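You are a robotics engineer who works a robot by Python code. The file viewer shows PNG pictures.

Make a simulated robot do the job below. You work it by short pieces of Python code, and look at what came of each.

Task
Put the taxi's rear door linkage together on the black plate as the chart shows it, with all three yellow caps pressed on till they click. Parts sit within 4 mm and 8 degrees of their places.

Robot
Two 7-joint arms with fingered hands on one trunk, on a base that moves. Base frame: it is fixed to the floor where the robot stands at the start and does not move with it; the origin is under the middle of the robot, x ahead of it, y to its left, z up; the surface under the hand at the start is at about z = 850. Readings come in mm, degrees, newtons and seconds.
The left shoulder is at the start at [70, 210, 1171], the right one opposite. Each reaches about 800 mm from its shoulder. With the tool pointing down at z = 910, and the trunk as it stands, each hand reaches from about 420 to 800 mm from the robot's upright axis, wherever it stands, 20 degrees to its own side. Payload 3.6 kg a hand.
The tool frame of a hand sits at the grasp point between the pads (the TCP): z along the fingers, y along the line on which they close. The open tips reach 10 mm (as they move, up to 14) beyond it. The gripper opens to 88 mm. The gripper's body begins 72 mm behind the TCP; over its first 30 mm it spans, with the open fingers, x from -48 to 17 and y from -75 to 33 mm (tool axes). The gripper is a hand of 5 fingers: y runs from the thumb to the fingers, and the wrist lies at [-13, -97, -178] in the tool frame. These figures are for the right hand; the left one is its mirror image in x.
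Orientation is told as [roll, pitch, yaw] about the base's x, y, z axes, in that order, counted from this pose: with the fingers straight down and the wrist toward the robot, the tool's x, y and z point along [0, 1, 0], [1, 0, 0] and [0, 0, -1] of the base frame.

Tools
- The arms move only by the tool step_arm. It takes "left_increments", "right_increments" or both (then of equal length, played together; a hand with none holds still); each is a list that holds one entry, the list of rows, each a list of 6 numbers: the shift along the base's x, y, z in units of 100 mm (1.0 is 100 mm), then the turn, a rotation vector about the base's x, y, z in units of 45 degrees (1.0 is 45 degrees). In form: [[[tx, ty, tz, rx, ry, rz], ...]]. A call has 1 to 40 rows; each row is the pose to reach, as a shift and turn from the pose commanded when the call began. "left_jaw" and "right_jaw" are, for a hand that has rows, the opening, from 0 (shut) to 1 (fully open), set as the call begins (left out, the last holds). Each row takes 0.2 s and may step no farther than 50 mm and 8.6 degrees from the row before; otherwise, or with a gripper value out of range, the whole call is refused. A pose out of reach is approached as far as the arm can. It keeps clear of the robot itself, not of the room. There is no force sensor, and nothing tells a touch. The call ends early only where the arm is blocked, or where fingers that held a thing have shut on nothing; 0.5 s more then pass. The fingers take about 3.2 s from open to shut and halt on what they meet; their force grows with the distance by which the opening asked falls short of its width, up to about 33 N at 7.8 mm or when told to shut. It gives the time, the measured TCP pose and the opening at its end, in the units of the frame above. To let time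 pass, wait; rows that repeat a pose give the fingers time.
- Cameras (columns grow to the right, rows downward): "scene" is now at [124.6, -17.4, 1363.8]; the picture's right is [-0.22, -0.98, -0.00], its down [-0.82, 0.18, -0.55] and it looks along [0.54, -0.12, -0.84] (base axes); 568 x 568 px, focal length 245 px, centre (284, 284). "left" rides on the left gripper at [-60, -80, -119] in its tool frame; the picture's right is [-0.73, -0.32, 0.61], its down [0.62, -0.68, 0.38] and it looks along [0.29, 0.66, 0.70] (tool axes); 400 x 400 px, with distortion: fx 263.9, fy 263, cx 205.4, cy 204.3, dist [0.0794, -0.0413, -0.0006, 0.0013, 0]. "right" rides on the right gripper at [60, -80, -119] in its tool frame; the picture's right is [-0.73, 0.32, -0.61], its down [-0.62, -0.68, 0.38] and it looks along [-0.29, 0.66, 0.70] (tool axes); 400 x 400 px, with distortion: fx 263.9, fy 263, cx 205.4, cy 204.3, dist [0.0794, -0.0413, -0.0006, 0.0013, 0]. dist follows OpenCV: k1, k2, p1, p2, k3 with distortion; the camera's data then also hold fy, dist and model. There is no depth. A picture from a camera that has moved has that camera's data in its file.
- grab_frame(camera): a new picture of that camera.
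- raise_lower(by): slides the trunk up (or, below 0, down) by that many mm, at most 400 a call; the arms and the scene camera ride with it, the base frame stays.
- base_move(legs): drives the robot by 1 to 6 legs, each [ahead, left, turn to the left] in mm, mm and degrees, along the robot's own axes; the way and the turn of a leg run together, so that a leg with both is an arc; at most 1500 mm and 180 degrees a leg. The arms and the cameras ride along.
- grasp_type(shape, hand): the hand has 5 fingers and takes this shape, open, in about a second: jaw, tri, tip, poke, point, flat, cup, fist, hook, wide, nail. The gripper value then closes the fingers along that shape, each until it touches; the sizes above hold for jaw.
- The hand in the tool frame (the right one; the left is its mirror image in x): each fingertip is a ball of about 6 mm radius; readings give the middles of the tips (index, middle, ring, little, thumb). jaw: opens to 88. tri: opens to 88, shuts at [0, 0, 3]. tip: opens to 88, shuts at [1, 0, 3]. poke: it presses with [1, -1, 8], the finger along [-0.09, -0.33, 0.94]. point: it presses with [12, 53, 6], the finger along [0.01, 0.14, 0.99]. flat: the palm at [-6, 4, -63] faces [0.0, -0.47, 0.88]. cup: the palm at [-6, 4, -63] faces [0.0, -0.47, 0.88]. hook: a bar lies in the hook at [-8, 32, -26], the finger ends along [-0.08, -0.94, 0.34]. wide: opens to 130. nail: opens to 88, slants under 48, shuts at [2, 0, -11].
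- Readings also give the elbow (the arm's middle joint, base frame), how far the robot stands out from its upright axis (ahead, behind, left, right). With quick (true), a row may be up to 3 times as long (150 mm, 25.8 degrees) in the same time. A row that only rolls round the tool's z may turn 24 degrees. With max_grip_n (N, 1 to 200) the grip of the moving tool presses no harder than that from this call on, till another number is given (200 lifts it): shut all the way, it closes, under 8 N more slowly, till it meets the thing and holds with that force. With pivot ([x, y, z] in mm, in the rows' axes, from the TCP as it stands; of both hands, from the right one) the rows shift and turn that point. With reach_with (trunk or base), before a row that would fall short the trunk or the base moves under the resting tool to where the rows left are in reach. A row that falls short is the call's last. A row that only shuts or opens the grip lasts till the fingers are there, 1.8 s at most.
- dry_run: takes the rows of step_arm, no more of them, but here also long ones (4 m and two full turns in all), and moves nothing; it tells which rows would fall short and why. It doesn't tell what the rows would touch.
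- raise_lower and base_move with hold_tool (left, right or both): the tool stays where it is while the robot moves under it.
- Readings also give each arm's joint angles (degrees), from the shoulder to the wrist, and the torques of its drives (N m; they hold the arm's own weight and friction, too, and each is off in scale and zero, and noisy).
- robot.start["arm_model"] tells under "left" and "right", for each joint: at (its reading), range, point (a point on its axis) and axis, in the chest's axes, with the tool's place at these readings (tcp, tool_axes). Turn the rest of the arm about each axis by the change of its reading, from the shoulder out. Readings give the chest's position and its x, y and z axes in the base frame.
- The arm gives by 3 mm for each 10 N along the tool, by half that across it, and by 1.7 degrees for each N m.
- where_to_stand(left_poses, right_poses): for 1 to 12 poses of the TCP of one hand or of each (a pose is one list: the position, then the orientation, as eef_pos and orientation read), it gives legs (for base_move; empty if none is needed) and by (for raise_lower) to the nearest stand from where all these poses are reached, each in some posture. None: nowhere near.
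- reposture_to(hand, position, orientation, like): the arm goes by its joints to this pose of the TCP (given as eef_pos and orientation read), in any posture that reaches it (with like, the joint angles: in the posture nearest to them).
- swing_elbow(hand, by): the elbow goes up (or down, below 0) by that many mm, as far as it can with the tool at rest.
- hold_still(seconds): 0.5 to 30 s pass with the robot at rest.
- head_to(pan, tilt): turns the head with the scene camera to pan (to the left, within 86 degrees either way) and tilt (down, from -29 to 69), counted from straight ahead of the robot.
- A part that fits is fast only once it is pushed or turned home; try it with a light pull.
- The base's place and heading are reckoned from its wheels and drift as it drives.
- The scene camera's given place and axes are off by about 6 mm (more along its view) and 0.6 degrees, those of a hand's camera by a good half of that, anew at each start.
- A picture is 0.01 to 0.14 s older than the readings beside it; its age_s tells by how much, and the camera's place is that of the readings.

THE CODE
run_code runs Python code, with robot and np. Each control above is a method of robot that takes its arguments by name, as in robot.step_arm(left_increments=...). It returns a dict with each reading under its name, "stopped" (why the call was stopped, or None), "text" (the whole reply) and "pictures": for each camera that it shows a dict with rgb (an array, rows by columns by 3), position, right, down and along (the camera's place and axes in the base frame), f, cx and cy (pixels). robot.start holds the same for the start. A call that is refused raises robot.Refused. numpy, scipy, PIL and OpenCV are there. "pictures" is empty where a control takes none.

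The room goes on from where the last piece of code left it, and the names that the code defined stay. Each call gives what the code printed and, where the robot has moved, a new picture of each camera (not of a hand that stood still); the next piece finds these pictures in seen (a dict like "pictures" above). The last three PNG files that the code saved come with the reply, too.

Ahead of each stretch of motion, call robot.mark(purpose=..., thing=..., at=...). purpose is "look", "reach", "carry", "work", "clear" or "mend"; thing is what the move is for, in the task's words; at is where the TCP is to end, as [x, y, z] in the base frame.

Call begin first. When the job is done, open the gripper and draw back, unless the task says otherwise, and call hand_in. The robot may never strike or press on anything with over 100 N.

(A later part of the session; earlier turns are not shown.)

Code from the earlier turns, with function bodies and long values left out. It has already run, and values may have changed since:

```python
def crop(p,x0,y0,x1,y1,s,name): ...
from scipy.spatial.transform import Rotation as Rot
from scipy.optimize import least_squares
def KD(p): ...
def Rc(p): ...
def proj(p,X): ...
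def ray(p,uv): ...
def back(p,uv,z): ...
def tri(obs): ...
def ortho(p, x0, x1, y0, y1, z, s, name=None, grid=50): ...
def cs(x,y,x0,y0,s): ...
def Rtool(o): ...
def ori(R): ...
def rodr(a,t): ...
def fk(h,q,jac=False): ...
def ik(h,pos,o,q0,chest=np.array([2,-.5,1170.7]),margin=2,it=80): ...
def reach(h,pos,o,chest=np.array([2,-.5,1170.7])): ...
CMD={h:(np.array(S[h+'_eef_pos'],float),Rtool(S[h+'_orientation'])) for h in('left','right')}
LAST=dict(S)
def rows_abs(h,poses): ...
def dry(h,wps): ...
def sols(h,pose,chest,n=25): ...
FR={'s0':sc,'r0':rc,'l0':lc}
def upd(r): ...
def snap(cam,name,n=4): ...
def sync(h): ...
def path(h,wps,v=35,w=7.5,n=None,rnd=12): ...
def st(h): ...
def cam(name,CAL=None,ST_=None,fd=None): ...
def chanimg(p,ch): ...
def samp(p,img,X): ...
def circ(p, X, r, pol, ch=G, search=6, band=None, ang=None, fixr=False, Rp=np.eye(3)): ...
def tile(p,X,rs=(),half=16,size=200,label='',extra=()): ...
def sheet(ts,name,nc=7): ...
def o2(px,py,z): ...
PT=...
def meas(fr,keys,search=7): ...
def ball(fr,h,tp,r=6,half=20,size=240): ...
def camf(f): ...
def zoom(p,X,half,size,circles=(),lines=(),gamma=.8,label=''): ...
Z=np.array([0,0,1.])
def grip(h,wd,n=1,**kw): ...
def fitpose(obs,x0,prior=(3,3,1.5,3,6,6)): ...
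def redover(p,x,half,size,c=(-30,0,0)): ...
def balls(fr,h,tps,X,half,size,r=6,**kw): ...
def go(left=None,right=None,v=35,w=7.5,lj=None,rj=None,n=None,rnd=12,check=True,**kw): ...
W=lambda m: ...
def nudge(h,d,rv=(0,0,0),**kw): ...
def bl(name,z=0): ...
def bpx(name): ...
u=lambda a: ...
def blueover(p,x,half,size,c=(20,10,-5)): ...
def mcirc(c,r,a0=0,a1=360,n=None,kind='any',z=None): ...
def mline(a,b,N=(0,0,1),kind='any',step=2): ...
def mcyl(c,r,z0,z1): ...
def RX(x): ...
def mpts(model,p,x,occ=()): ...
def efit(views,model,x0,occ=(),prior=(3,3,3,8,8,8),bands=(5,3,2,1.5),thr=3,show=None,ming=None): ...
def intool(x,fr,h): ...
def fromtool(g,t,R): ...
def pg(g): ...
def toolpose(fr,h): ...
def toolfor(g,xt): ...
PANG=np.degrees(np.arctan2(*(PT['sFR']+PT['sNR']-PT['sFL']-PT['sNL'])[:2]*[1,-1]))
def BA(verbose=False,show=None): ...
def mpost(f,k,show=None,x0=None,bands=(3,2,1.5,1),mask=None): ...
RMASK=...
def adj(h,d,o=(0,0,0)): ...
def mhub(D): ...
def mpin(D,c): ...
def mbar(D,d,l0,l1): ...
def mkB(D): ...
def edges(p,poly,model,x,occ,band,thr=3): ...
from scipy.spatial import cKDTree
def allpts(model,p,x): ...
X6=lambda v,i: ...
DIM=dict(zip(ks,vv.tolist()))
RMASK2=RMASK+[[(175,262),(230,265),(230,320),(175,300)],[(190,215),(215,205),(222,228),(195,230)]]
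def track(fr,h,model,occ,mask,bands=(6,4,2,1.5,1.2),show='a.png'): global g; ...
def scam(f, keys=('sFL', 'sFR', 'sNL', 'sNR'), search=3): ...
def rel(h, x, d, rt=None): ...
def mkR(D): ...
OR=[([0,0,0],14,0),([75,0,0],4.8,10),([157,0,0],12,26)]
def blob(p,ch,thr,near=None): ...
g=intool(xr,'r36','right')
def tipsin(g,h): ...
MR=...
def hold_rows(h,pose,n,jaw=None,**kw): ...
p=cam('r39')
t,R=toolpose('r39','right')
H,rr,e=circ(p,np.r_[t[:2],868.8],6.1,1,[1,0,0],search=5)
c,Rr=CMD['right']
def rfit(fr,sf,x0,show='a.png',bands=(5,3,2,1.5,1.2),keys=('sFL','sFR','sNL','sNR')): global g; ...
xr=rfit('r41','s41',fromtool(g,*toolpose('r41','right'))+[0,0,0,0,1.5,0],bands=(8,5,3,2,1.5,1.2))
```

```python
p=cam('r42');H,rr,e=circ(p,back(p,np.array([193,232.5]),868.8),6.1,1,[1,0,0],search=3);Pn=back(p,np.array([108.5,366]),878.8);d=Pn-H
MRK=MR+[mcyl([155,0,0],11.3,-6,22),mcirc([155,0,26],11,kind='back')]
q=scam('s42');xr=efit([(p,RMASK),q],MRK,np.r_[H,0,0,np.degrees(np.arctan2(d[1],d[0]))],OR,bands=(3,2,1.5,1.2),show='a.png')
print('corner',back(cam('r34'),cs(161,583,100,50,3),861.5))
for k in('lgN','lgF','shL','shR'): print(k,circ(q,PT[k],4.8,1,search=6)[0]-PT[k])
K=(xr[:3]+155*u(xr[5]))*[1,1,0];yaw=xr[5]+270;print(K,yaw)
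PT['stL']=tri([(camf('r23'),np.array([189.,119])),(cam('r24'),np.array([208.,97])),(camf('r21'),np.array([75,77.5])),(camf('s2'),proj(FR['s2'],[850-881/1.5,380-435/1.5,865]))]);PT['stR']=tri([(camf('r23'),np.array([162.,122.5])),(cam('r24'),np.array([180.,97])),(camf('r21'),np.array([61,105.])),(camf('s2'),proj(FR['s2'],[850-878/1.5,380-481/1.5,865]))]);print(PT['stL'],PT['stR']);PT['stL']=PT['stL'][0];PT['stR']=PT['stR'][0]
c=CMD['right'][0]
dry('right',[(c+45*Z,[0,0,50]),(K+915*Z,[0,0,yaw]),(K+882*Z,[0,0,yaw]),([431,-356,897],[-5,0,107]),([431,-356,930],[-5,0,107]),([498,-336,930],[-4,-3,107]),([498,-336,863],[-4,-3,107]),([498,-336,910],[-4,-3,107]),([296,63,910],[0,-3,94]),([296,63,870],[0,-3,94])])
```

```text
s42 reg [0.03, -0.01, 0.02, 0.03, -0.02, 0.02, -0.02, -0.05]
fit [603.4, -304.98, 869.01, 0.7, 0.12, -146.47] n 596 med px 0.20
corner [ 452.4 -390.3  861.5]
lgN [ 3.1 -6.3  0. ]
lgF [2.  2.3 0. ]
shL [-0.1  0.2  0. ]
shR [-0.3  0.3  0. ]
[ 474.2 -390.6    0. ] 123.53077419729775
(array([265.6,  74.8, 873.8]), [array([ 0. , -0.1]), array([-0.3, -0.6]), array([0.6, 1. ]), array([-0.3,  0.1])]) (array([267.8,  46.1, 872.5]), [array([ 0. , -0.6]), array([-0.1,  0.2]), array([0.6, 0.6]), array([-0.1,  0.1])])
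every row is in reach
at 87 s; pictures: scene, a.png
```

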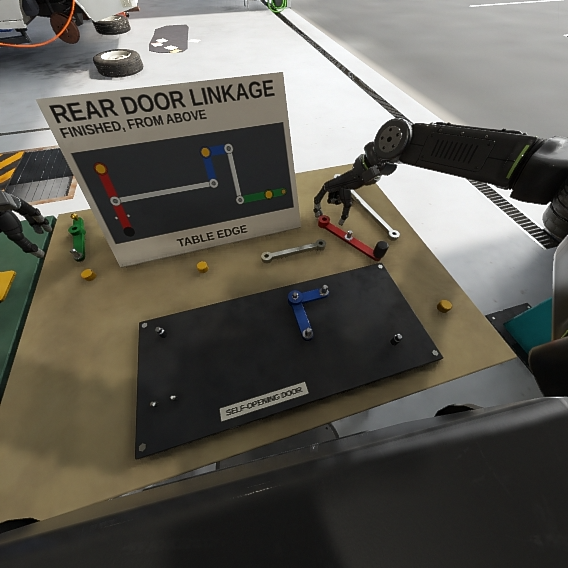

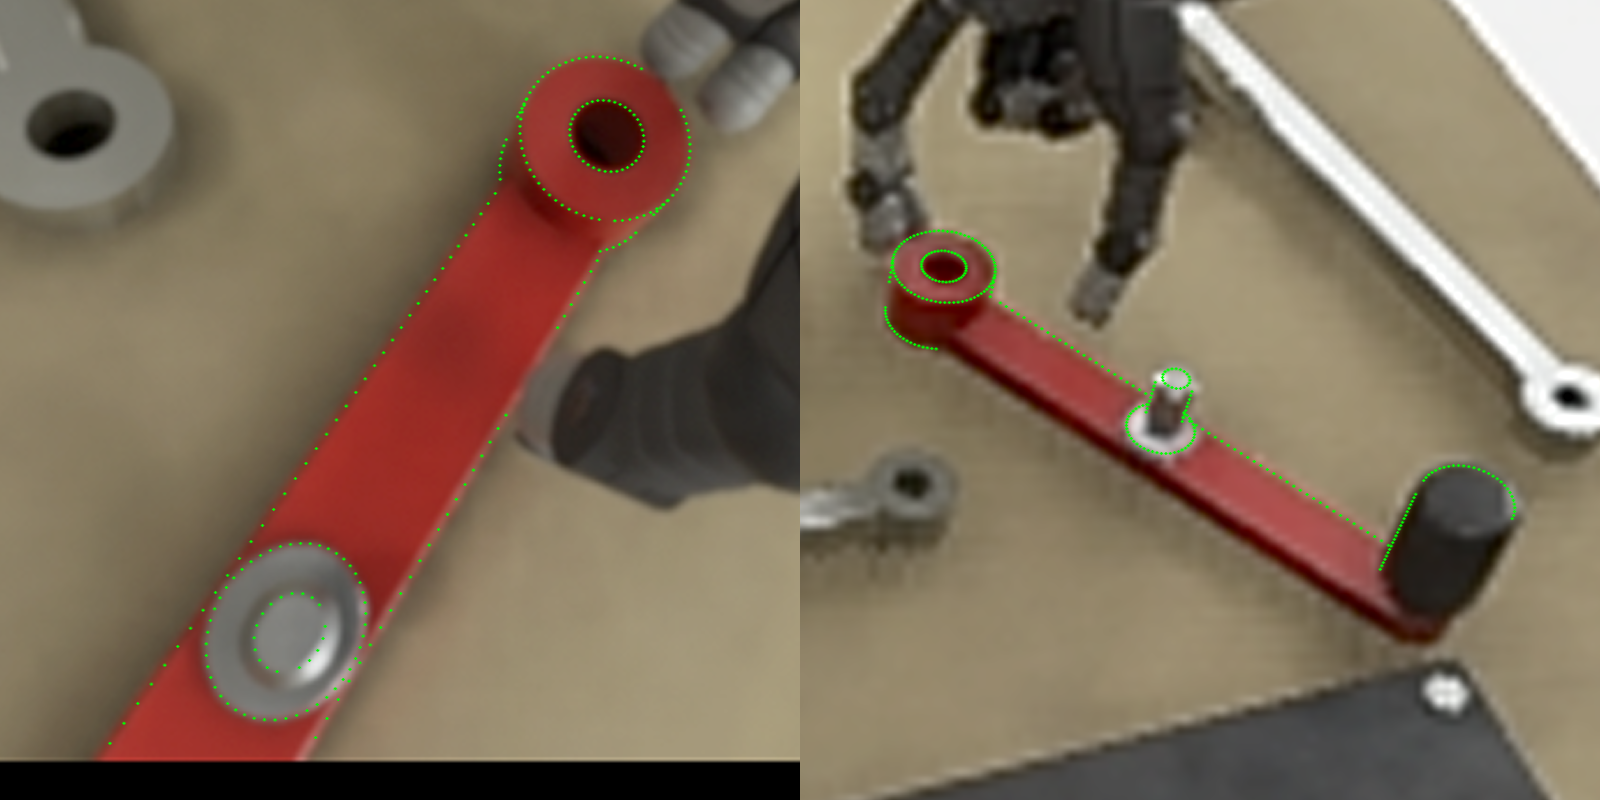

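```python
for f in('s35','s38','s40','s41','s42'):
    q=scam(f);print(f,[circ(q,PT[k],4.8,1,search=8)[0]-PT[k] for k in('lgN','shR')])
print(circ(cam('r33'),PT['lgN'],4.8,1,search=8)[0]-PT['lgN'])
print(LAST['right_elbow'],LAST['right_joint angles'],LAST['chest position'])
ch=np.array(LAST['chest position']);print(fk('right',LAST['right_joint angles'])[2]+ch)
```

```text
s35 reg [-0.04, -0.01, -0.0, -0.01, 0.05, 0.01, -0.02, 0.03]
s35 [array([0.1, 0. , 0. ]), array([0. , 0.1, 0. ])]
s38 reg [-0.1, 0.03, 0.04, 0.01, 0.05, -0.03, -0.01, 0.02]
s38 [array([0.2, 0.2, 0. ]), array([-0., -0.,  0.])]
s40 reg [0.08, 0.01, -0.02, -0.0, -0.04, 0.01, -0.01, -0.02]
s40 [array([0.5, 0.1, 0. ]), array([ 0.2, -0. ,  0. ])]
s41 reg [-0.02, -0.01, 0.06, 0.06, 0.01, 0.01, -0.03, -0.06]
s41 [array([0.4, 0.3, 0. ]), array([-0.3,  0.2,  0. ])]
s42 reg [0.03, -0.01, 0.02, 0.03, -0.02, 0.02, -0.02, -0.05]
s42 [array([ 3.1, -6.3,  0. ]), array([-0.3,  0.3,  0. ])]
[ 0.2 -0.1  0. ]
[317.3, -520.8, 1111.6] [92.4, 51.6, -105.2, 79.7, 119.3, -51.7, -16.6] [38.8, -89.2, 1109.7]
[[ 106.5 -230.3 1110.1]
 [ 106.5 -298.2 1110.2]
 [ 163.6 -370.3 1112.8]
 [ 319.2 -521.2 1112.1]
 [ 413.6 -504.9 1093.6]
 [ 585.1 -415.9 1049.8]
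 [ 598.5 -388.2 1004.3]]
at 87 s; pictures: none, as the robot has not moved
```

```python
adj('right',[0,0,.5],[-.2,.2,-.25])
robot.mark(purpose='mend',thing='red lever',at=list(K+882*Z))
c=CMD['right'][0]
go(right=[(c+[-3,-3,40],[5,3,45]),(K+915*Z,[0,-2,yaw])],v=30,w=8,rnd=8,rj=40)
snap('right','r43');p=cam('r43')
x2=efit([(p,RMASK)],MRK,xr,OR,prior=(3,3,.3,.2,.2,3),bands=(3,2,1.5,1.2),show='a.png');print(x2[:3]+RX(x2)@[155,0,0],toolpose('r43','right')[0])
```

```text
right pos [475.6, -389.5, 914.3] ori [0.1, -1.9, 123.5] w 38.9 | cmd [ 474.2 -390.6  915. ] [  0.   -2.  123.5] t 90.7
   tips [[8.2, 25.7, 4.1], [-7.5, 26.2, 4.5], [-20.1, -6.6, -46.5], [0.1, -27.3, 3.5]] tq [11.95, -7.03, 7.49, -0.64, 0.29, -0.17, 0.11]
fit [602.45, -305.12, 868.51, 0.61, -0.46, -145.89] n 217 med px 0.24
[ 474.1 -392.   869.7] [ 474.2 -390.6  913.9]
at 91 s; pictures: scene, right, a.png
```

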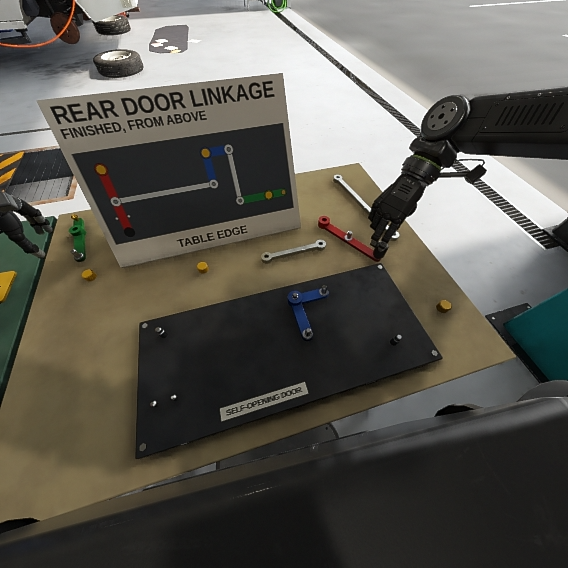

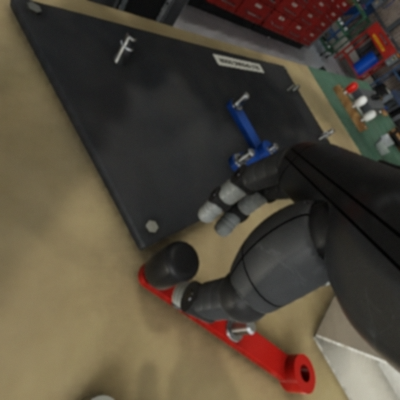

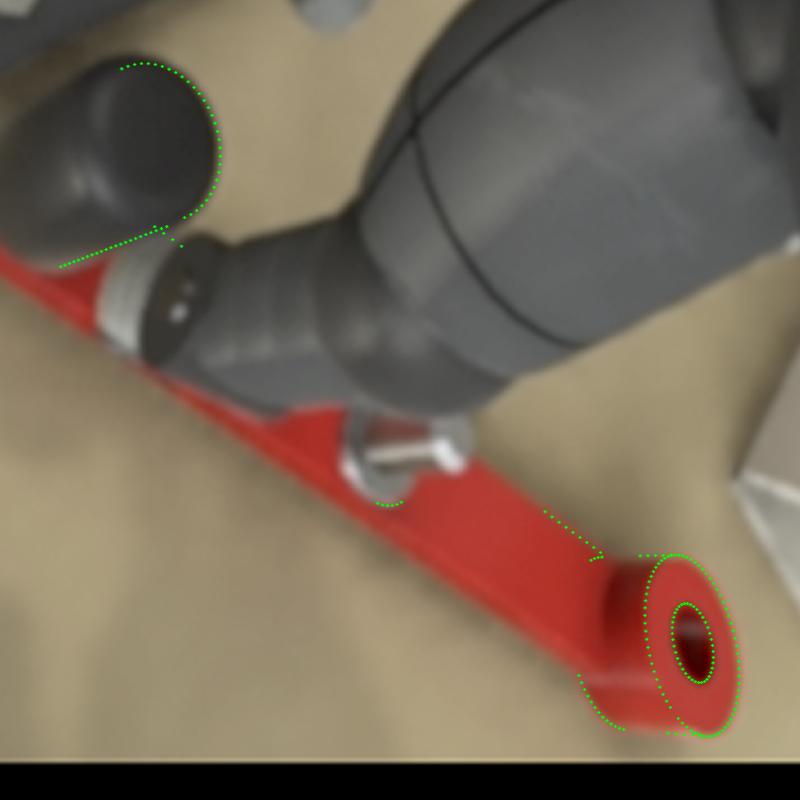

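```python
K=np.array([473.6,-391.4,0])
go(right=[(K+882*Z,[0,-2,yaw])],v=14,rj=34)
grip('right',0,max_grip_n=6)
snap('right','r44')
K2=np.array([431,-356,0.])
go(right=[(K+[3,2,897.5],[5.5,-2,yaw]),(K2+[3.5,1,897.5],[5.5,-2,107.5]),(K2+[2.5,1,893.5],[4.3,-2,107.5])],v=10,w=4,rnd=2)
snap('right','r45');snap('scene','s45')
sheet([FR['r44']['rgb'],FR['r45']['rgb']],'a.png');crop(FR['s45'],300,190,410,300,8,'b.png')
```

```text
right pos [473.7, -389.8, 883.4] ori [0.2, -1.9, 123.5] w 33.3 | cmd [ 473.6 -391.4  882. ] [  0.   -2.  123.5] t 92.1
   tips [[7.1, 21.4, 2.8], [-6.5, 21.8, 3.0], [-21.8, -5.9, -46.4], [0.6, -22.7, 2.0]] tq [12.19, -4.22, 7.65, -0.51, 0.25, -0.29, 0.1]
right pos [473.7, -389.8, 883.2] ori [0.2, -1.9, 123.5] w 20.9 | cmd [ 473.6 -391.4  882. ] [  0.   -2.  123.5] t 93.5
[[6.8, 15.0, 3.0], [-8.0, 14.2, 3.3], [-21.0, -5.9, -50.3], [-30.0, -5.9, -55.2], [0.2, -17.3, 1.7]] [12.83, -4.62, 7.72, -0.46, 0.35, -0.18, 0.07]
right pos [433.4, -354.8, 894.1] ori [4.2, -2.4, 107.7] w 19.6 | cmd [ 433.5 -355.   893.5] [  4.3  -2.  107.5] t 96.2
   tips [[6.8, 15.0, 3.0], [-8.2, 14.7, 3.9], [-20.7, -4.8, -55.3], [0.2, -17.3, 1.7]] tq [9.97, -5.95, 7.52, -0.33, 0.31, -0.17, 0.05]
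at 96 s; pictures: scene, right, a.png, b.png
```

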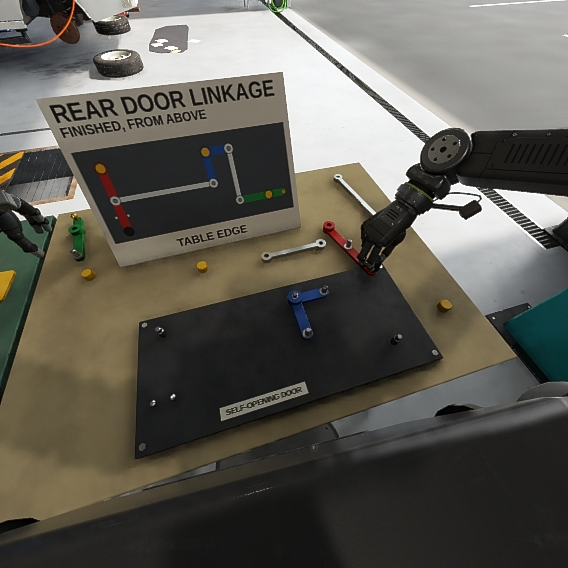

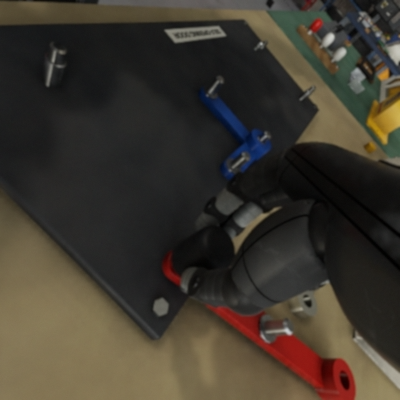

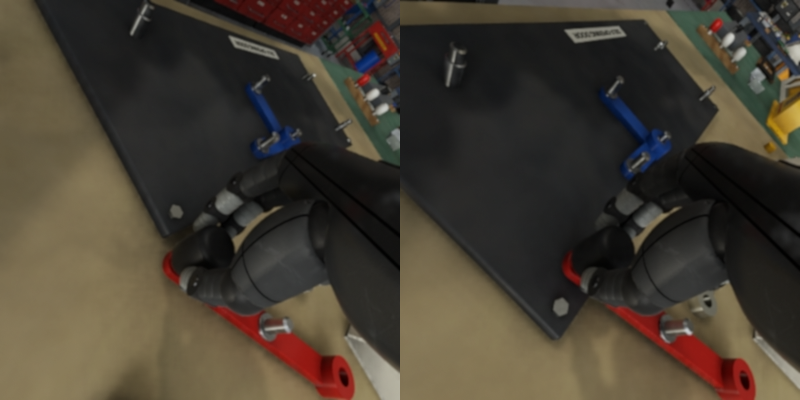

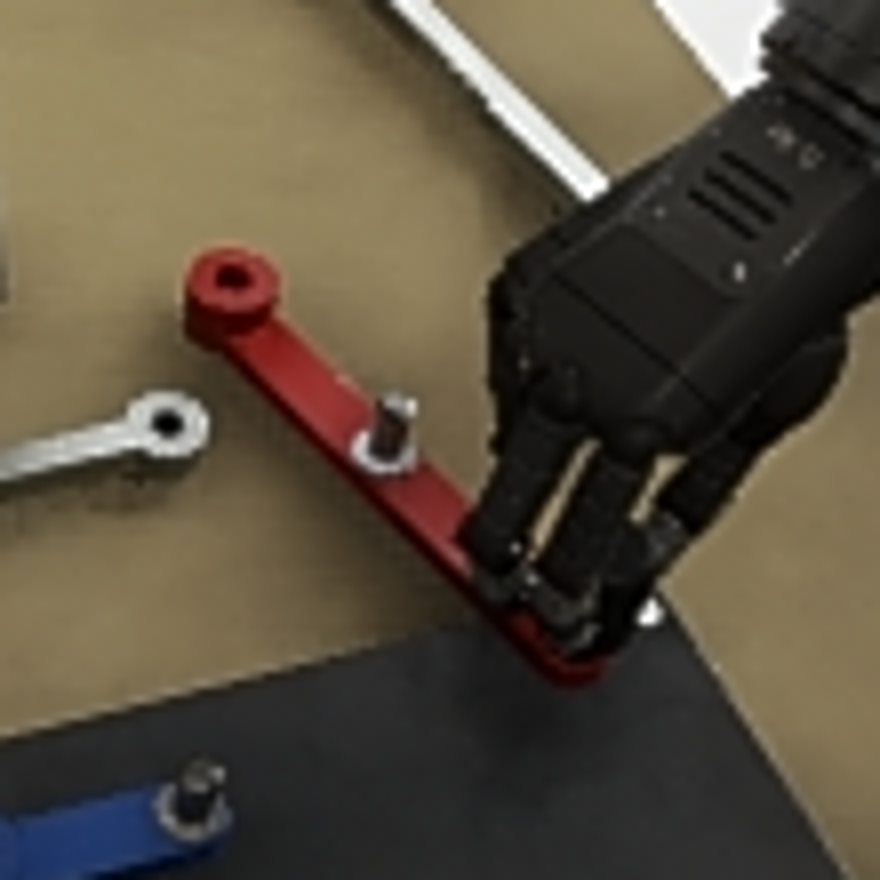

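```python
hold_rows('right',CMD['right'],2,40)
q=scam('s45',('sFL','sNL','sNR'));H,rr,e=circ(q,back(q,cs(233,277,300,190,8),869.5),6.1,1,[1,0,0],search=2);d=K2-H
xr=np.r_[H,0,-4.1,np.degrees(np.arctan2(d[1],d[0]))];print(xr)
yaw=xr[5]+270;T_=xr[:3]+RX(xr)@[85,0,-15]
go(right=[(T_+24*Z,[4,-3,yaw])],v=22)
snap('right','r46');snap('scene','s46');q=scam('s46',('sFL','sNL','sNR'))
RMASK3=[[(400,140),(295,140),(240,160),(196,205),(200,225),(222,238),(235,240),(228,280),(172,282),(168,310),(200,328),(258,330),(275,316),(330,292),(350,335),(400,385)]]
MRK=MR+mbar(dict(DIM,bw=9.8),[1,0,0],14.1,140)[1::2]+[mcyl([155,0,0],11.8,-6,22),mcirc([155,0,25.5],11.3,kind='back')]
xr=efit([(cam('r46'),RMASK3)],MRK,xr,OR,prior=(3,3,1,1,1,3),bands=(4,3,2,1.5,1.2),show='a.png');g=intool(xr,'r46','right');pg(g);tipsin(g,'right')
```

```text
right pos [434.6, -355.0, 892.9] ori [4.2, -2.3, 107.6] w 39.0 | cmd [ 433.5 -355.   893.5] [  4.3  -2.  107.5] t 98.1
   tips [[6.8, 25.6, 2.0], [-8.4, 26.4, 3.4], [-21.7, -5.7, -47.1], [-0.5, -27.0, 2.2]] tq [10.66, -6.06, 7.76, -0.19, 0.3, -0.12, 0.07]
s45 reg [-0.02, 0.02, 0.01, -0.01, 0.01, 0.0]
[ 580.7 -310.3  869.5    0.    -4.1 -163. ]
right pos [497.5, -335.1, 885.6] ori [4.3, -3.4, 107.2] w 39.0 | cmd [ 498.6 -335.4  884.6] [  4.  -3. 107.] t 99.7
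   tips [[6.8, 25.6, 2.0], [-8.4, 26.4, 3.4], [-21.7, -5.7, -47.1], [-0.5, -27.0, 2.2]] tq [12.96, -3.69, 8.15, -0.41, 0.33, -0.05, 0.04]
s46 reg [0.03, -0.0, -0.01, 0.01, -0.01, -0.01]
fit [580.35, -309.78, 870.52, -0.67, -4.98, -162.23] n 312 med px 0.22
in tool [-87.33, -1.26, 8.72] [2.77, -0.61, 90.17]
tips in part [[94.1, -26.8, 7.0], [78.9, -27.6, 5.8], [87.0, 25.7, 4.4]]
at 100 s; pictures: scene, right, a.png
```

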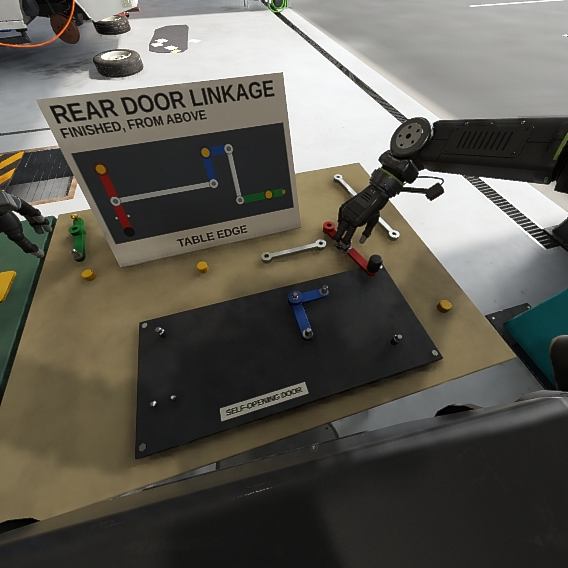

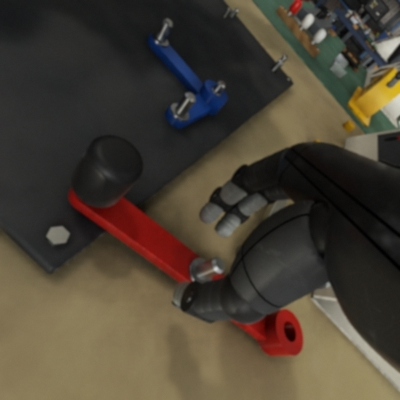

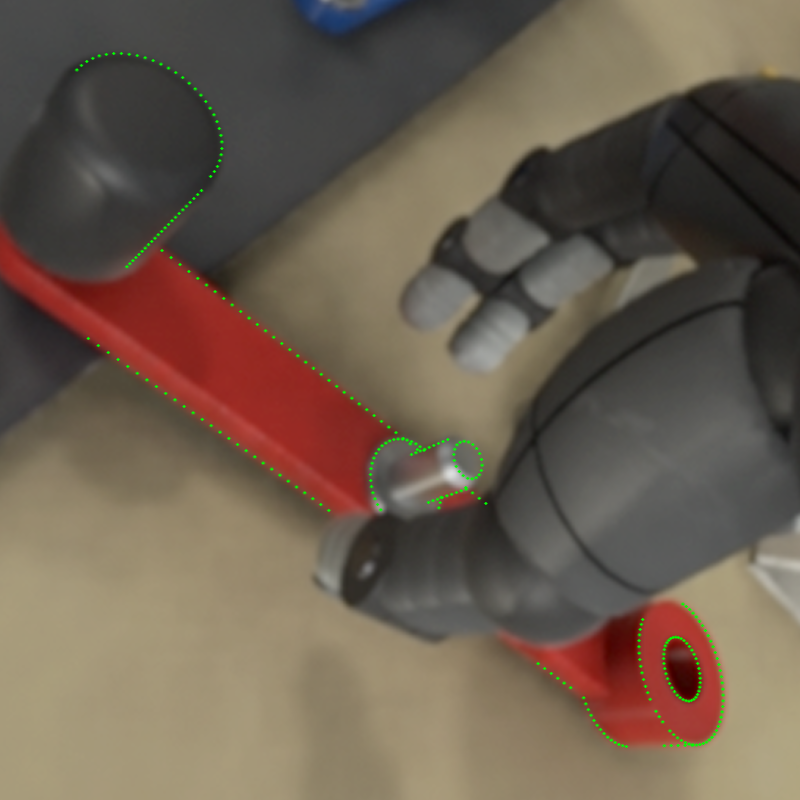

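```python
def mkR(D): return mhub(D)+[mcirc([0,0,-D['hh']],D['hr'],45,315,n=54,kind='front')]+mpin(D,[D['L1'],0,0])+mbar(D,[1,0,0],14.1,140)+[mcyl([D['Lk'],0,0],D['kr'],-6,20),mcirc([D['Lk'],0,D['kz']],D['kr']-.5,n=50,kind='back')]
def dimfit(mk,D0,ks,V,occ,bands=(2.5,1.5,1.2)):
    n=len(ks);v0=np.r_[[D0[k] for k in ks],np.ravel([v[2] for v in V])];vv=v0.copy();DD=lambda v:dict(D0,**dict(zip(ks,v[:n].tolist())))
    X6=lambda v,i:np.r_[v[n+4*i:n+3+4*i],0,0,v[n+3+4*i]]
    for band in bands:
        M=[]
        for i,(f,mk_,_) in enumerate(V):
            p=camf(f);Pm,E,nn,w=edges(p,mk_,mk(DD(vv)),X6(vv,i),occ,band);M.append((p,cKDTree(allpts(mk(DD(vv)),p,X6(vv,i))).query(Pm)[1],E,nn,w))
        def res(v):
            m=mk(DD(v));o=[]
            for i,(p,ix,E,nn,w) in enumerate(M):
                x=X6(v,i);o.append(((proj(p,x[:3]+allpts(m,p,x)[ix]@RX(x).T)-E)*nn).sum(1)*w/.4)
            return np.r_[np.concatenate(o),np.repeat((v-v0)[n+2::4]/.6,6)]
        s_=least_squares(res,vv,loss='cauchy',max_nfev=10);vv=s_.x
    print({k:round(a,2) for k,a in zip(ks,vv.tolist())},np.median(np.abs(s_.fun))*.4);print(vv[n:].reshape(-1,4));return DD(vv)
DR=dimfit(mkR,dict(DIM,bw=9.8,Lk=155.,kr=11.8,kz=25.),['bw','L1','Lk','kr','kz'],[('r3',RMASK,[757.6,-333.3,868.5,-178.4]),('r33',RMASK,[648.8,-283,868.5,-133.6]),('r43',RMASK3,[603,-305,868.5,-146.2]),('r42',RMASK,[603.4,-305,868.5,-146.4]),('s42',None,[603.4,-305,868.3,-146.4]),('s8',None,[648.8,-283,868.3,-133.6])],OR)
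MRK=mkR(DR)
xr=efit([(cam('r46'),RMASK3)],MRK,xr,OR,bands=(3,2,1.5,1.2),show='a.png');g=intool(xr,'r46','right');pg(g);tipsin(g,'right');print(toolpose('r46','right')[0])
```

```text
{'bw': 9.65, 'L1': 75.42, 'Lk': 156.0, 'kr': 12.67, 'kz': 25.6} 0.1563630784822135
[[ 758.5 -333.1  866.8 -178.4]
 [ 649.4 -282.2  868.8 -133.7]
 [ 603.3 -304.1  867.6 -146.2]
 [ 603.7 -304.8  868.5 -146.6]
 [ 604.  -305.2  868.1 -146.5]
 [ 648.9 -282.8  868.2 -133.5]]
fit [581.17, -308.93, 869.55, -0.99, -4.33, -162.65] n 328 med px 0.32
in tool [-88.44, -0.75, 9.64] [2.42, 0.06, 89.78]
tips in part [[95.3, -25.6, 8.8], [80.1, -26.6, 7.5], [87.8, 26.9, 6.4]]
[ 497.8 -335.2  885.9]
at 100 s; pictures: a.png
```

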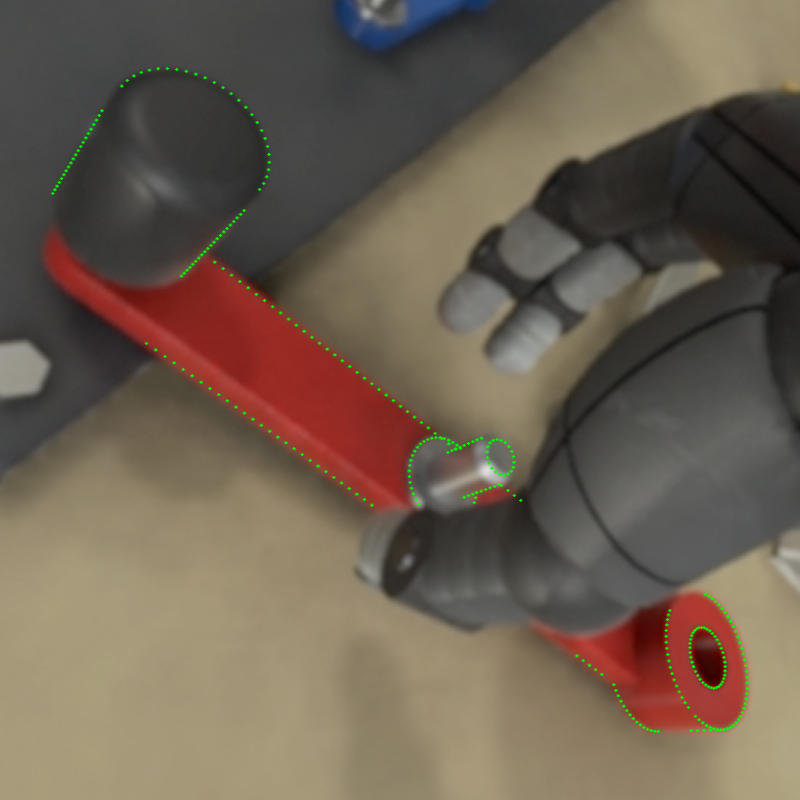

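```python
c,Rr=CMD['right']
go(right=[(c+RX(xr)@[-2.5,0,0]+Rr@[0,-.3,0]+np.array([22*np.sin(np.radians(4.2))*np.cos(np.radians(xr[5])),22*np.sin(np.radians(4.2))*np.sin(np.radians(xr[5])),-21.7]),Rr)],v=12,rj=30)
xr=track('r47','right',MRK,OR,RMASK3,show=None) if False else None
snap('right','r47')
xr=efit([(cam('r47'),RMASK3)],MRK,[581,-309.2,869.6,0,-4.2,-162.6],OR,prior=(2,2,.3,.5,.3,2),bands=(3,2,1.5,1.2),show='a.png');g=intool(xr,'r47','right');pg(g);tipsin(g,'right');print(toolpose('r47','right')[0])
```

```text
right pos [497.9, -333.7, 862.8] ori [4.2, -3.4, 107.2] w 30.8 | cmd [ 499.5 -335.4  862.7] [  4.  -3. 107.] t 101.0
   tips [[7.0, 21.4, 3.3], [-7.6, 20.8, 3.0], [-21.3, -6.2, -45.9], [-0.2, -21.1, 2.6]] tq [13.37, -2.67, 7.75, -0.12, 0.29, -0.11, 0.07]
fit [580.6, -310.08, 869.21, -0.72, -4.16, -162.92] n 321 med px 0.32
in tool [-85.77, 0.27, -12.65] [2.6, 0.06, 89.66]
tips in part [[92.9, -21.3, -14.9], [78.3, -20.7, -14.6], [85.5, 21.2, -16.1]]
[ 498.  -335.5  862.9]
at 101 s; pictures: scene, right, a.png
```

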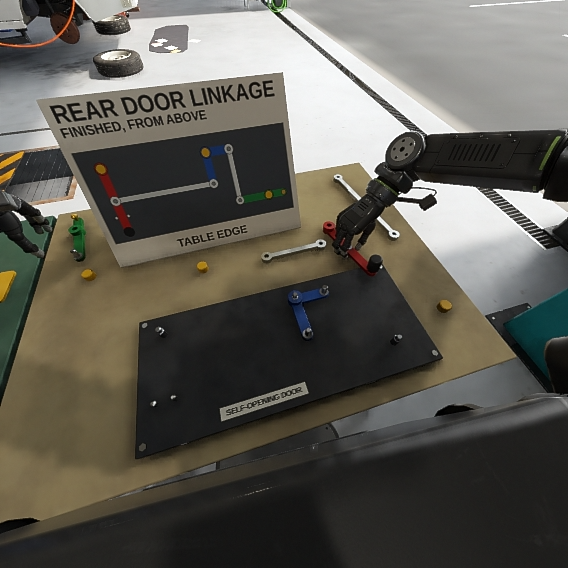

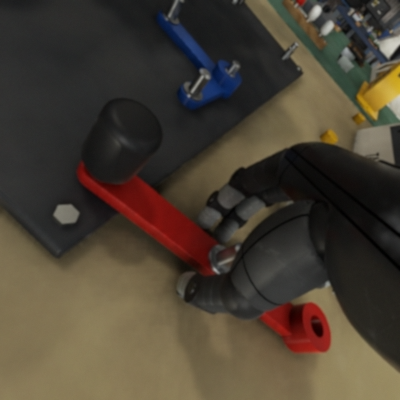

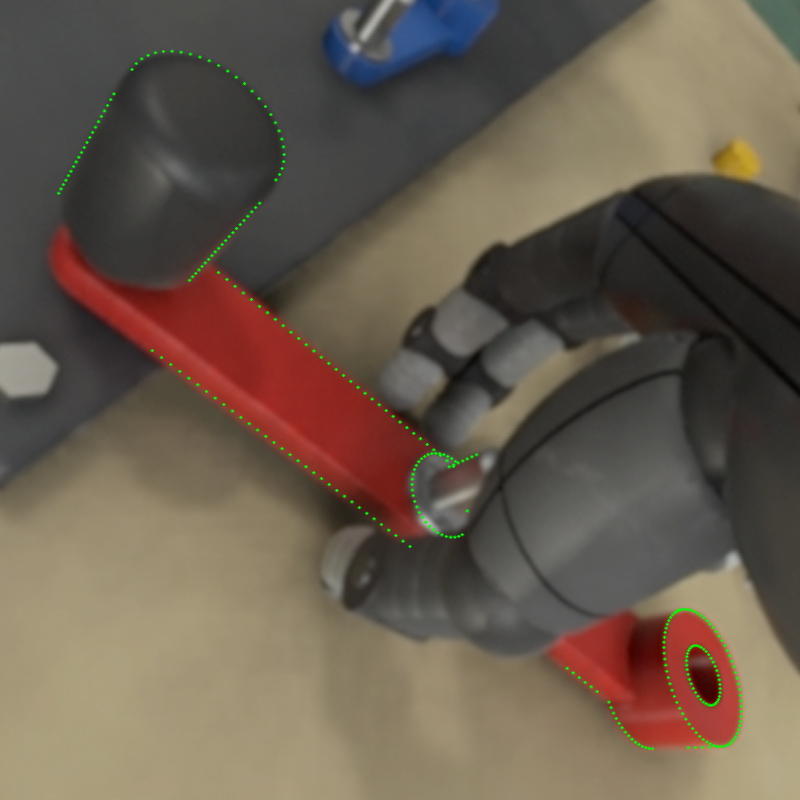

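```python
grip('right',0,max_grip_n=7.5)
RMASK4=[[(400,140),(295,140),(240,160),(192,212),(194,232),(210,245),(212,262),(180,268),(178,295),(205,315),(250,320),(275,312),(330,290),(350,335),(400,385)]]
xr=track('r48','right',MRK,OR,RMASK4,bands=(4,3,2,1.5,1.2),show='b.png');tipsin(g,'right')
robot.mark(purpose='carry',thing='red lever',at=[296,63,867])
nudge('right',[0,0,15],n=4)
xr=track('r49','right',MRK,OR,RMASK4,bands=(8,6,4,3,2,1.5,1.2));tipsin(g,'right')
```

```text
right pos [498.3, -336.5, 862.6] ori [4.2, -3.4, 107.2] w 16.8 | cmd [ 499.5 -335.4  862.7] [  4.  -3. 107.] t 103.3
[[6.7, 12.8, 3.3], [-7.3, 12.7, 3.1], [-21.0, -5.4, -54.5], [-31.3, -5.6, -57.8], [0.4, -15.1, 2.8]] [13.89, -1.74, 7.83, -0.27, 0.28, -0.23, 0.07]
fit [580.24, -310.62, 870.38, -0.55, -4.34, -162.36] n 272 med px 0.27
in tool [-86.01, -0.4, -12.61] [2.84, -0.16, 90.15]
tips in part [[92.6, -14.2, -15.5], [78.6, -14.1, -15.3], [86.4, 13.7, -16.3]]
right pos [499.2, -336.5, 877.3] ori [4.2, -3.4, 107.2] w 16.3 | cmd [ 499.5 -335.4  877.7] [  4.  -3. 107.] t 104.5
   tips [[6.7, 12.8, 3.3], [-7.3, 12.7, 3.1], [-21.4, -4.2, -55.0], [0.4, -15.1, 2.8]] tq [14.77, -2.43, 8.73, -0.21, 0.45, -0.25, 0.14]
fit [577.03, -312.98, 886.15, -6.42, 4.25, -165.17] n 231 med px 0.37
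in tool [-81.51, 0.03, -14.42] [-3.19, 8.6, 87.77]
tips in part [[90.3, -9.1, -4.8], [76.4, -9.4, -6.7], [82.9, 18.5, -3.9]]
at 104 s; pictures: scene, right, b.png, a.png
```

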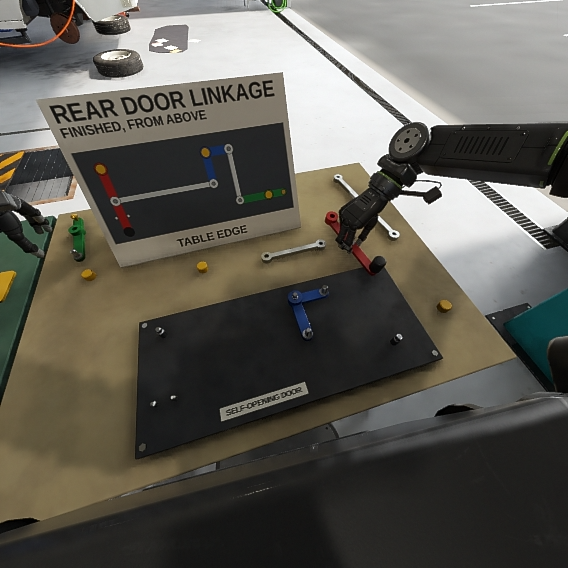

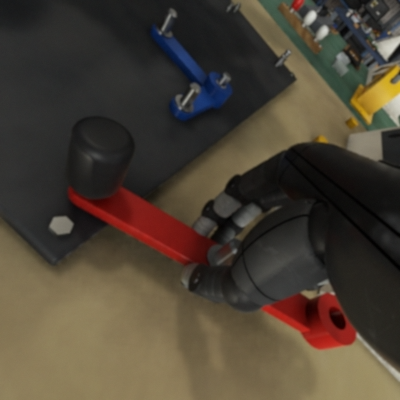

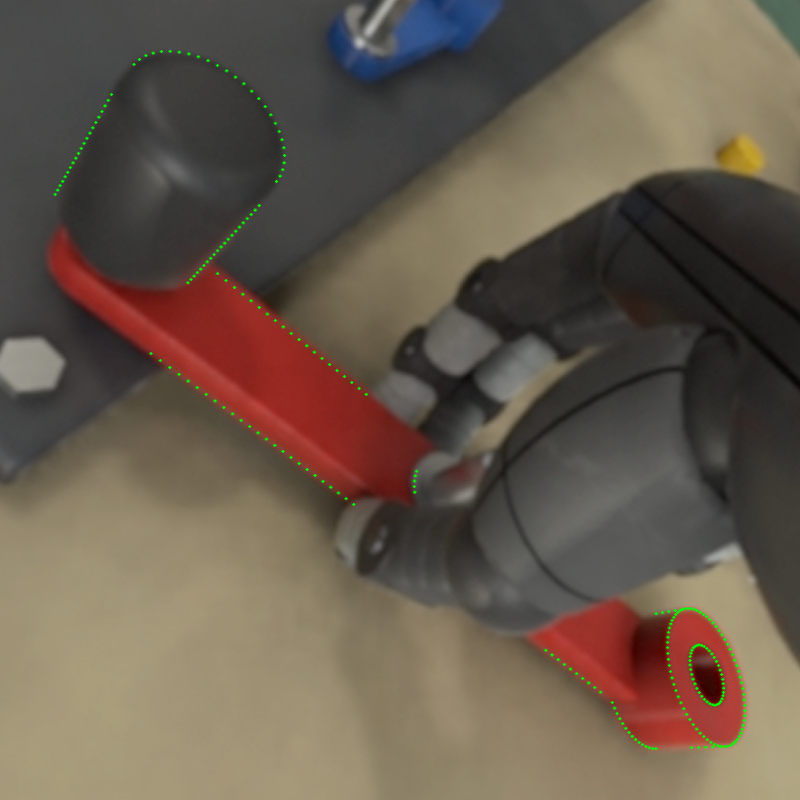

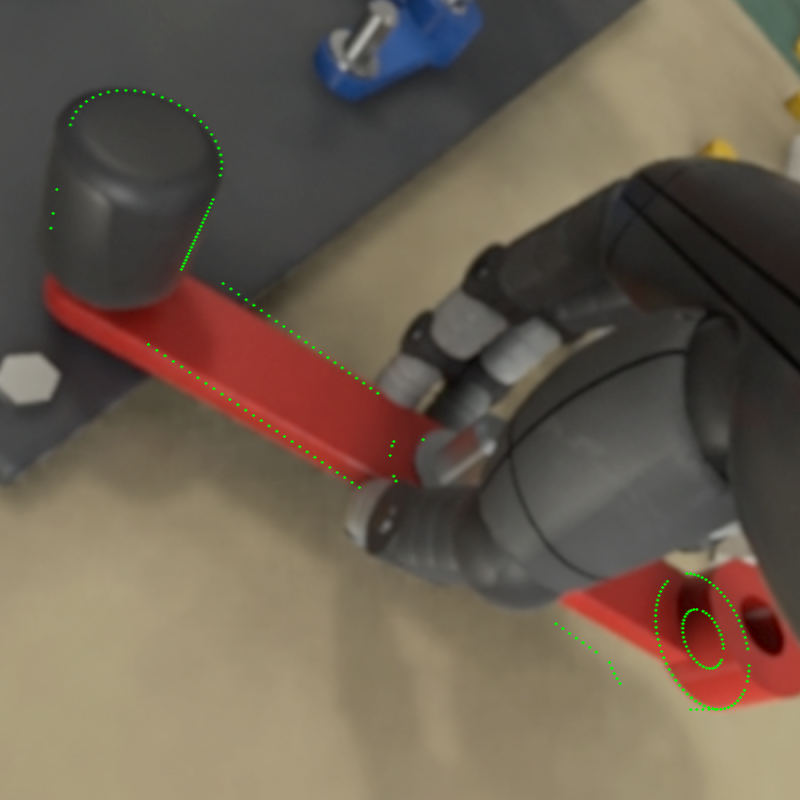

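```python
robot.mark(purpose='mend',thing='red lever',at=[486,-339.5,864])
nudge('right',[0,0,-14.5],n=4)
hold_rows('right',CMD['right'],2,28)
snap('right','r50')
xr=efit([(cam('r50'),RMASK3)],MRK,[581,-310,869.6,0,-4.2,-162.6],OR,prior=(3,3,.3,.5,.3,2),bands=(6,4,3,2,1.5,1.2),show='a.png');g=intool(xr,'r50','right');pg(g);tipsin(g,'right');print(toolpose('r50','right')[0])
```

```text
right pos [500.4, -334.5, 863.0] ori [4.2, -3.4, 107.3] w 16.9 | cmd [ 499.5 -335.4  863.2] [  4.  -3. 107.] t 105.5
   tips [[6.7, 12.8, 3.3], [-7.3, 12.7, 3.1], [-21.4, -4.2, -55.0], [0.5, -14.7, 1.8]] tq [13.41, -3.01, 8.09, -0.37, 0.31, -0.13, 0.08]
right pos [499.7, -334.7, 862.5] ori [4.2, -3.4, 107.2] w 28.1 | cmd [ 499.5 -335.4  863.2] [  4.  -3. 107.] t 107.0
   tips [[8.5, 19.8, 2.6], [-8.3, 19.7, 2.9], [-21.8, -7.2, -48.8], [-0.2, -20.2, 2.4]] tq [13.61, -2.93, 7.69, -0.28, 0.3, -0.15, 0.08]
fit [580.66, -309.59, 869.96, -0.76, -4.11, -161.81] n 308 med px 0.30
in tool [-85.94, 1.21, -12.8] [2.72, 0.08, 90.69]
tips in part [[94.2, -20.4, -14.3], [77.4, -20.1, -14.7], [86.0, 19.6, -16.0]]
[ 498.2 -336.1  863.5]
at 107 s; pictures: scene, right, a.png
```

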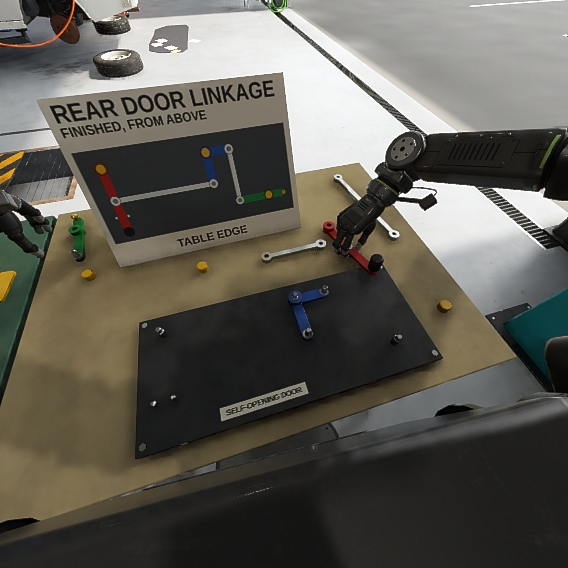

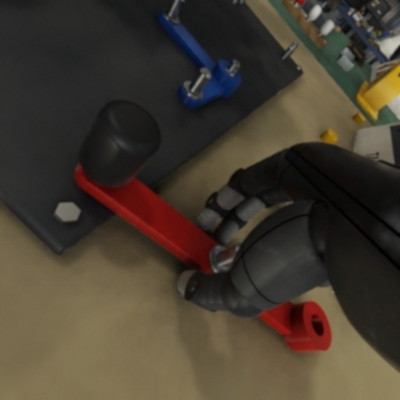

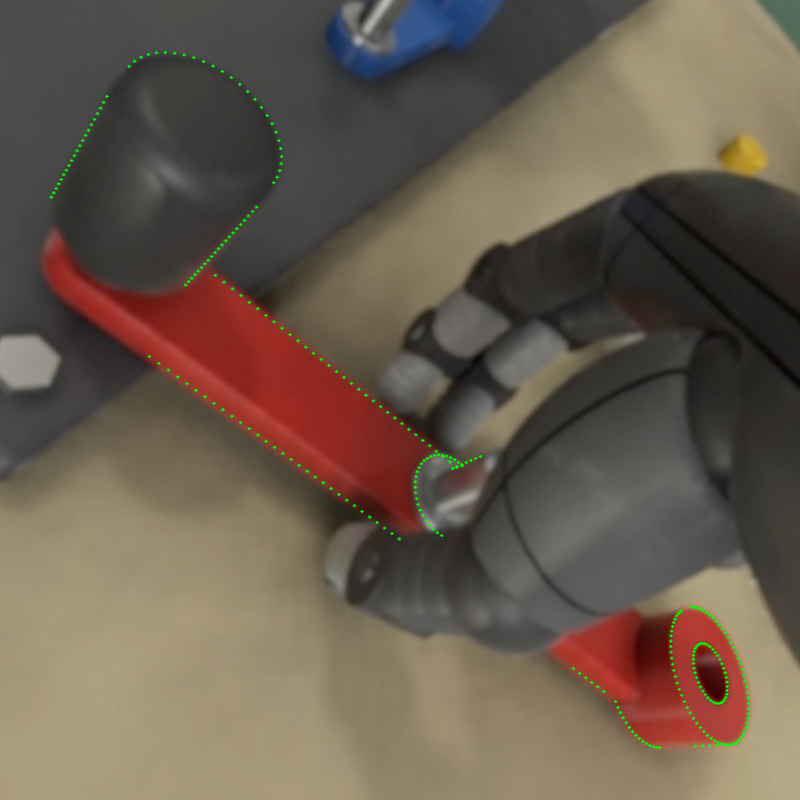

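```python
nudge('right',RX(xr)@[12,.3,.6],rv=[0,0,.6],n=2)
grip('right',0,max_grip_n=10)
snap('right','r51')
xr=efit([(cam('r51'),RMASK4)],MRK,xr,OR,prior=(3,3,.3,.5,.3,2),bands=(4,3,2,1.5,1.2));g=intool(xr,'r51','right');pg(g);tipsin(g,'right')
robot.mark(purpose='carry',thing='red lever',at=[283,62,867])
nudge('right',[0,0,15],n=4)
def score(p,mask,model,x,occ):
    Pm,E,nn,w=edges(p,mask,model,x,occ,2.5);e=((proj(p,x[:3]+Pm@RX(x).T)-E)*nn).sum(1);return (w*np.exp(-.5*(e/1.)**2)).sum()
def about(x,c,e):
    Q=RX(x)@Rot.from_euler('xyz',e,degrees=True).as_matrix();return np.r_[x[:3]+RX(x)@c-Q@c,Rot.from_matrix(Q).as_euler('xyz',degrees=True)]
def track2(fr,h,model,occ,mask,c,show='a.png',rng_=np.arange(-16,16.1,1),prior=(3,3,3,8,8,8)):
    global g
    snap(h,fr);p=cam(fr);x0=fromtool(g,*toolpose(fr,h));c=np.array(c,float)
    x0=max([about(x0,c,[0,a,0]) for a in rng_],key=lambda x:score(p,mask,model,x,occ))
    x=efit([(p,mask)],model,x0,occ,prior=prior,bands=(4,3,2,1.5,1.2),show=show);g=intool(x,fr,h);pg(g);tipsin(g,h);return x
xr=track2('r52','right',MRK,OR,RMASK4,[98,0,-15])
```

```text
right pos [487.2, -338.8, 862.9] ori [4.1, -3.3, 107.7] w 27.9 | cmd [ 488.3 -339.4  864.7] [  4.   -3.  107.6] t 107.9
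   tips [[8.5, 19.8, 2.6], [-8.3, 19.7, 2.9], [-20.6, -5.2, -45.8], [-0.2, -20.2, 2.4]] tq [13.6, -2.28, 7.75, -0.14, 0.24, -0.21, 0.11]
right pos [487.1, -338.8, 862.8] ori [4.2, -3.3, 107.7] w 16.6 | cmd [ 488.3 -339.4  864.7] [  4.   -3.  107.6] t 109.5
[[7.7, 13.2, 2.1], [-6.6, 12.9, 2.7], [-19.6, -6.5, -51.7], [-30.2, -6.8, -57.4], [-0.5, -14.4, 1.8]] [13.36, -2.46, 7.94, -0.05, 0.35, -0.18, 0.08]
fit [580.58, -308.99, 870.35, -0.82, -4.51, -160.61] n 264 med px 0.22
in tool [-98.12, 1.28, -12.13] [2.56, -0.35, 91.4]
tips in part [[105.4, -15.2, -14.2], [91.1, -14.5, -14.8], [97.9, 12.6, -15.1]]
right pos [487.6, -340.1, 878.6] ori [4.2, -3.3, 107.7] w 16.5 | cmd [ 488.3 -339.4  879.7] [  4.   -3.  107.6] t 110.7
   tips [[7.7, 13.2, 2.1], [-8.5, 12.2, 3.0], [-21.3, -5.5, -54.0], [-0.5, -14.4, 1.8]] tq [14.35, -2.6, 8.83, -0.25, 0.45, -0.25, 0.1]
fit [580.19, -309.57, 883.72, -1.35, -4.71, -161.64] n 264 med px 0.26
in tool [-98.31, -0.59, -11.67] [2.03, -0.46, 90.32]
tips in part [[105.8, -14.9, -14.1], [89.6, -13.8, -14.9], [97.8, 12.8, -14.7]]
at 111 s; pictures: scene, right, a.png
```

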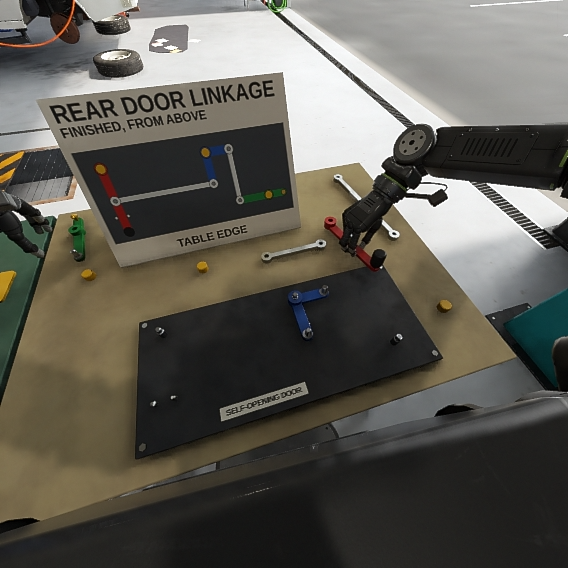

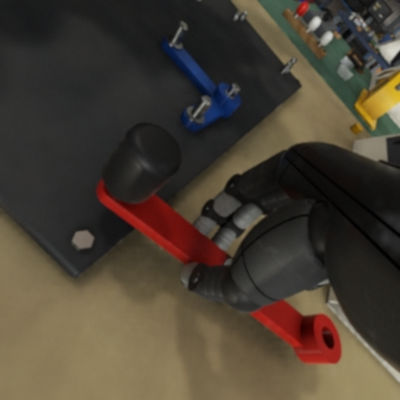

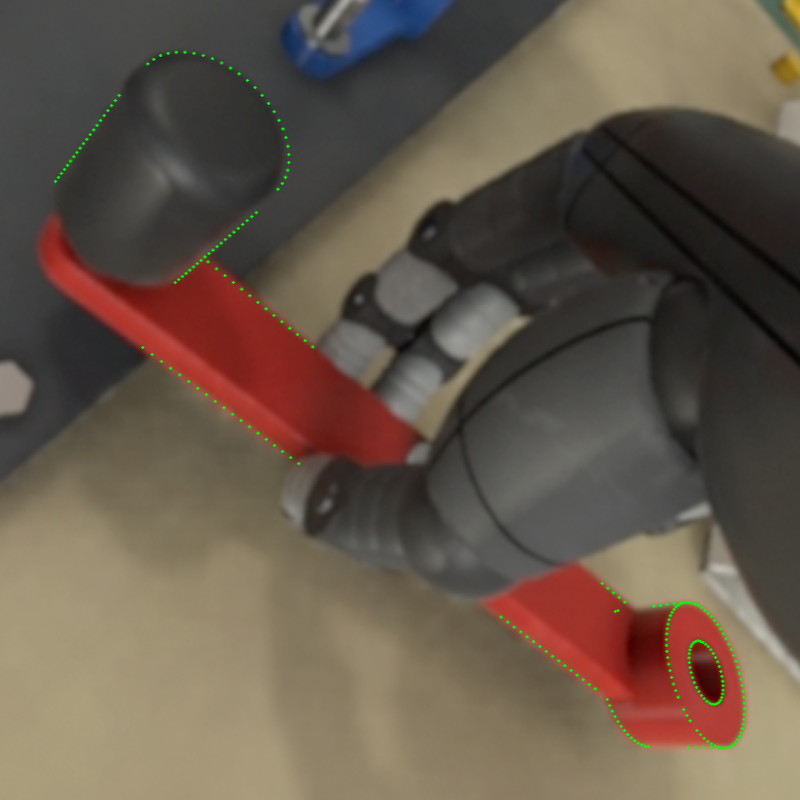

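```python
xt=np.r_[PT['rpost'][:2]+[-.7,10],920,-.7,-.2,180+PANG];t,R=toolfor(g,xt);print(t,ori(R))
c,Rr=CMD['right']
go(right=[(c+[-22,22,32],[1,-2.7,105]),([330,-70,912],[-.3,-2.6,96]),(t,R)],v=18,w=4,rnd=10)
xr=track2('r53','right',MRK,OR,RMASK4,[98,0,-15]);snap('scene','s53')
crop(FR['r53'],80,110,400,400,3,'b.png')
```

```text
[282.3  73.7 907.9] [-0.2 -2.7 93.7]
right pos [283.6, 74.6, 908.6] ori [-0.2, -2.9, 94.0] w 15.5 | cmd [282.3  73.7 907.9] [-0.2 -2.7 93.7] t 117.0
   tips [[6.6, 11.9, 3.8], [-8.5, 12.2, 3.0], [-21.2, -4.2, -54.7], [-0.5, -14.4, 1.8]] tq [11.43, 2.77, 8.24, -0.69, -0.21, 0.37, 0.12]
fit [378.6, 82.74, 924.96, -0.21, 2.45, -174.76] n 267 med px 0.23
in tool [-98.13, 1.08, -15.55] [2.54, 2.21, 91.22]
tips in part [[105.1, -13.7, -14.7], [90.0, -13.7, -14.5], [98.5, 12.8, -14.1]]
at 117 s; pictures: scene, right, a.png, b.png
```

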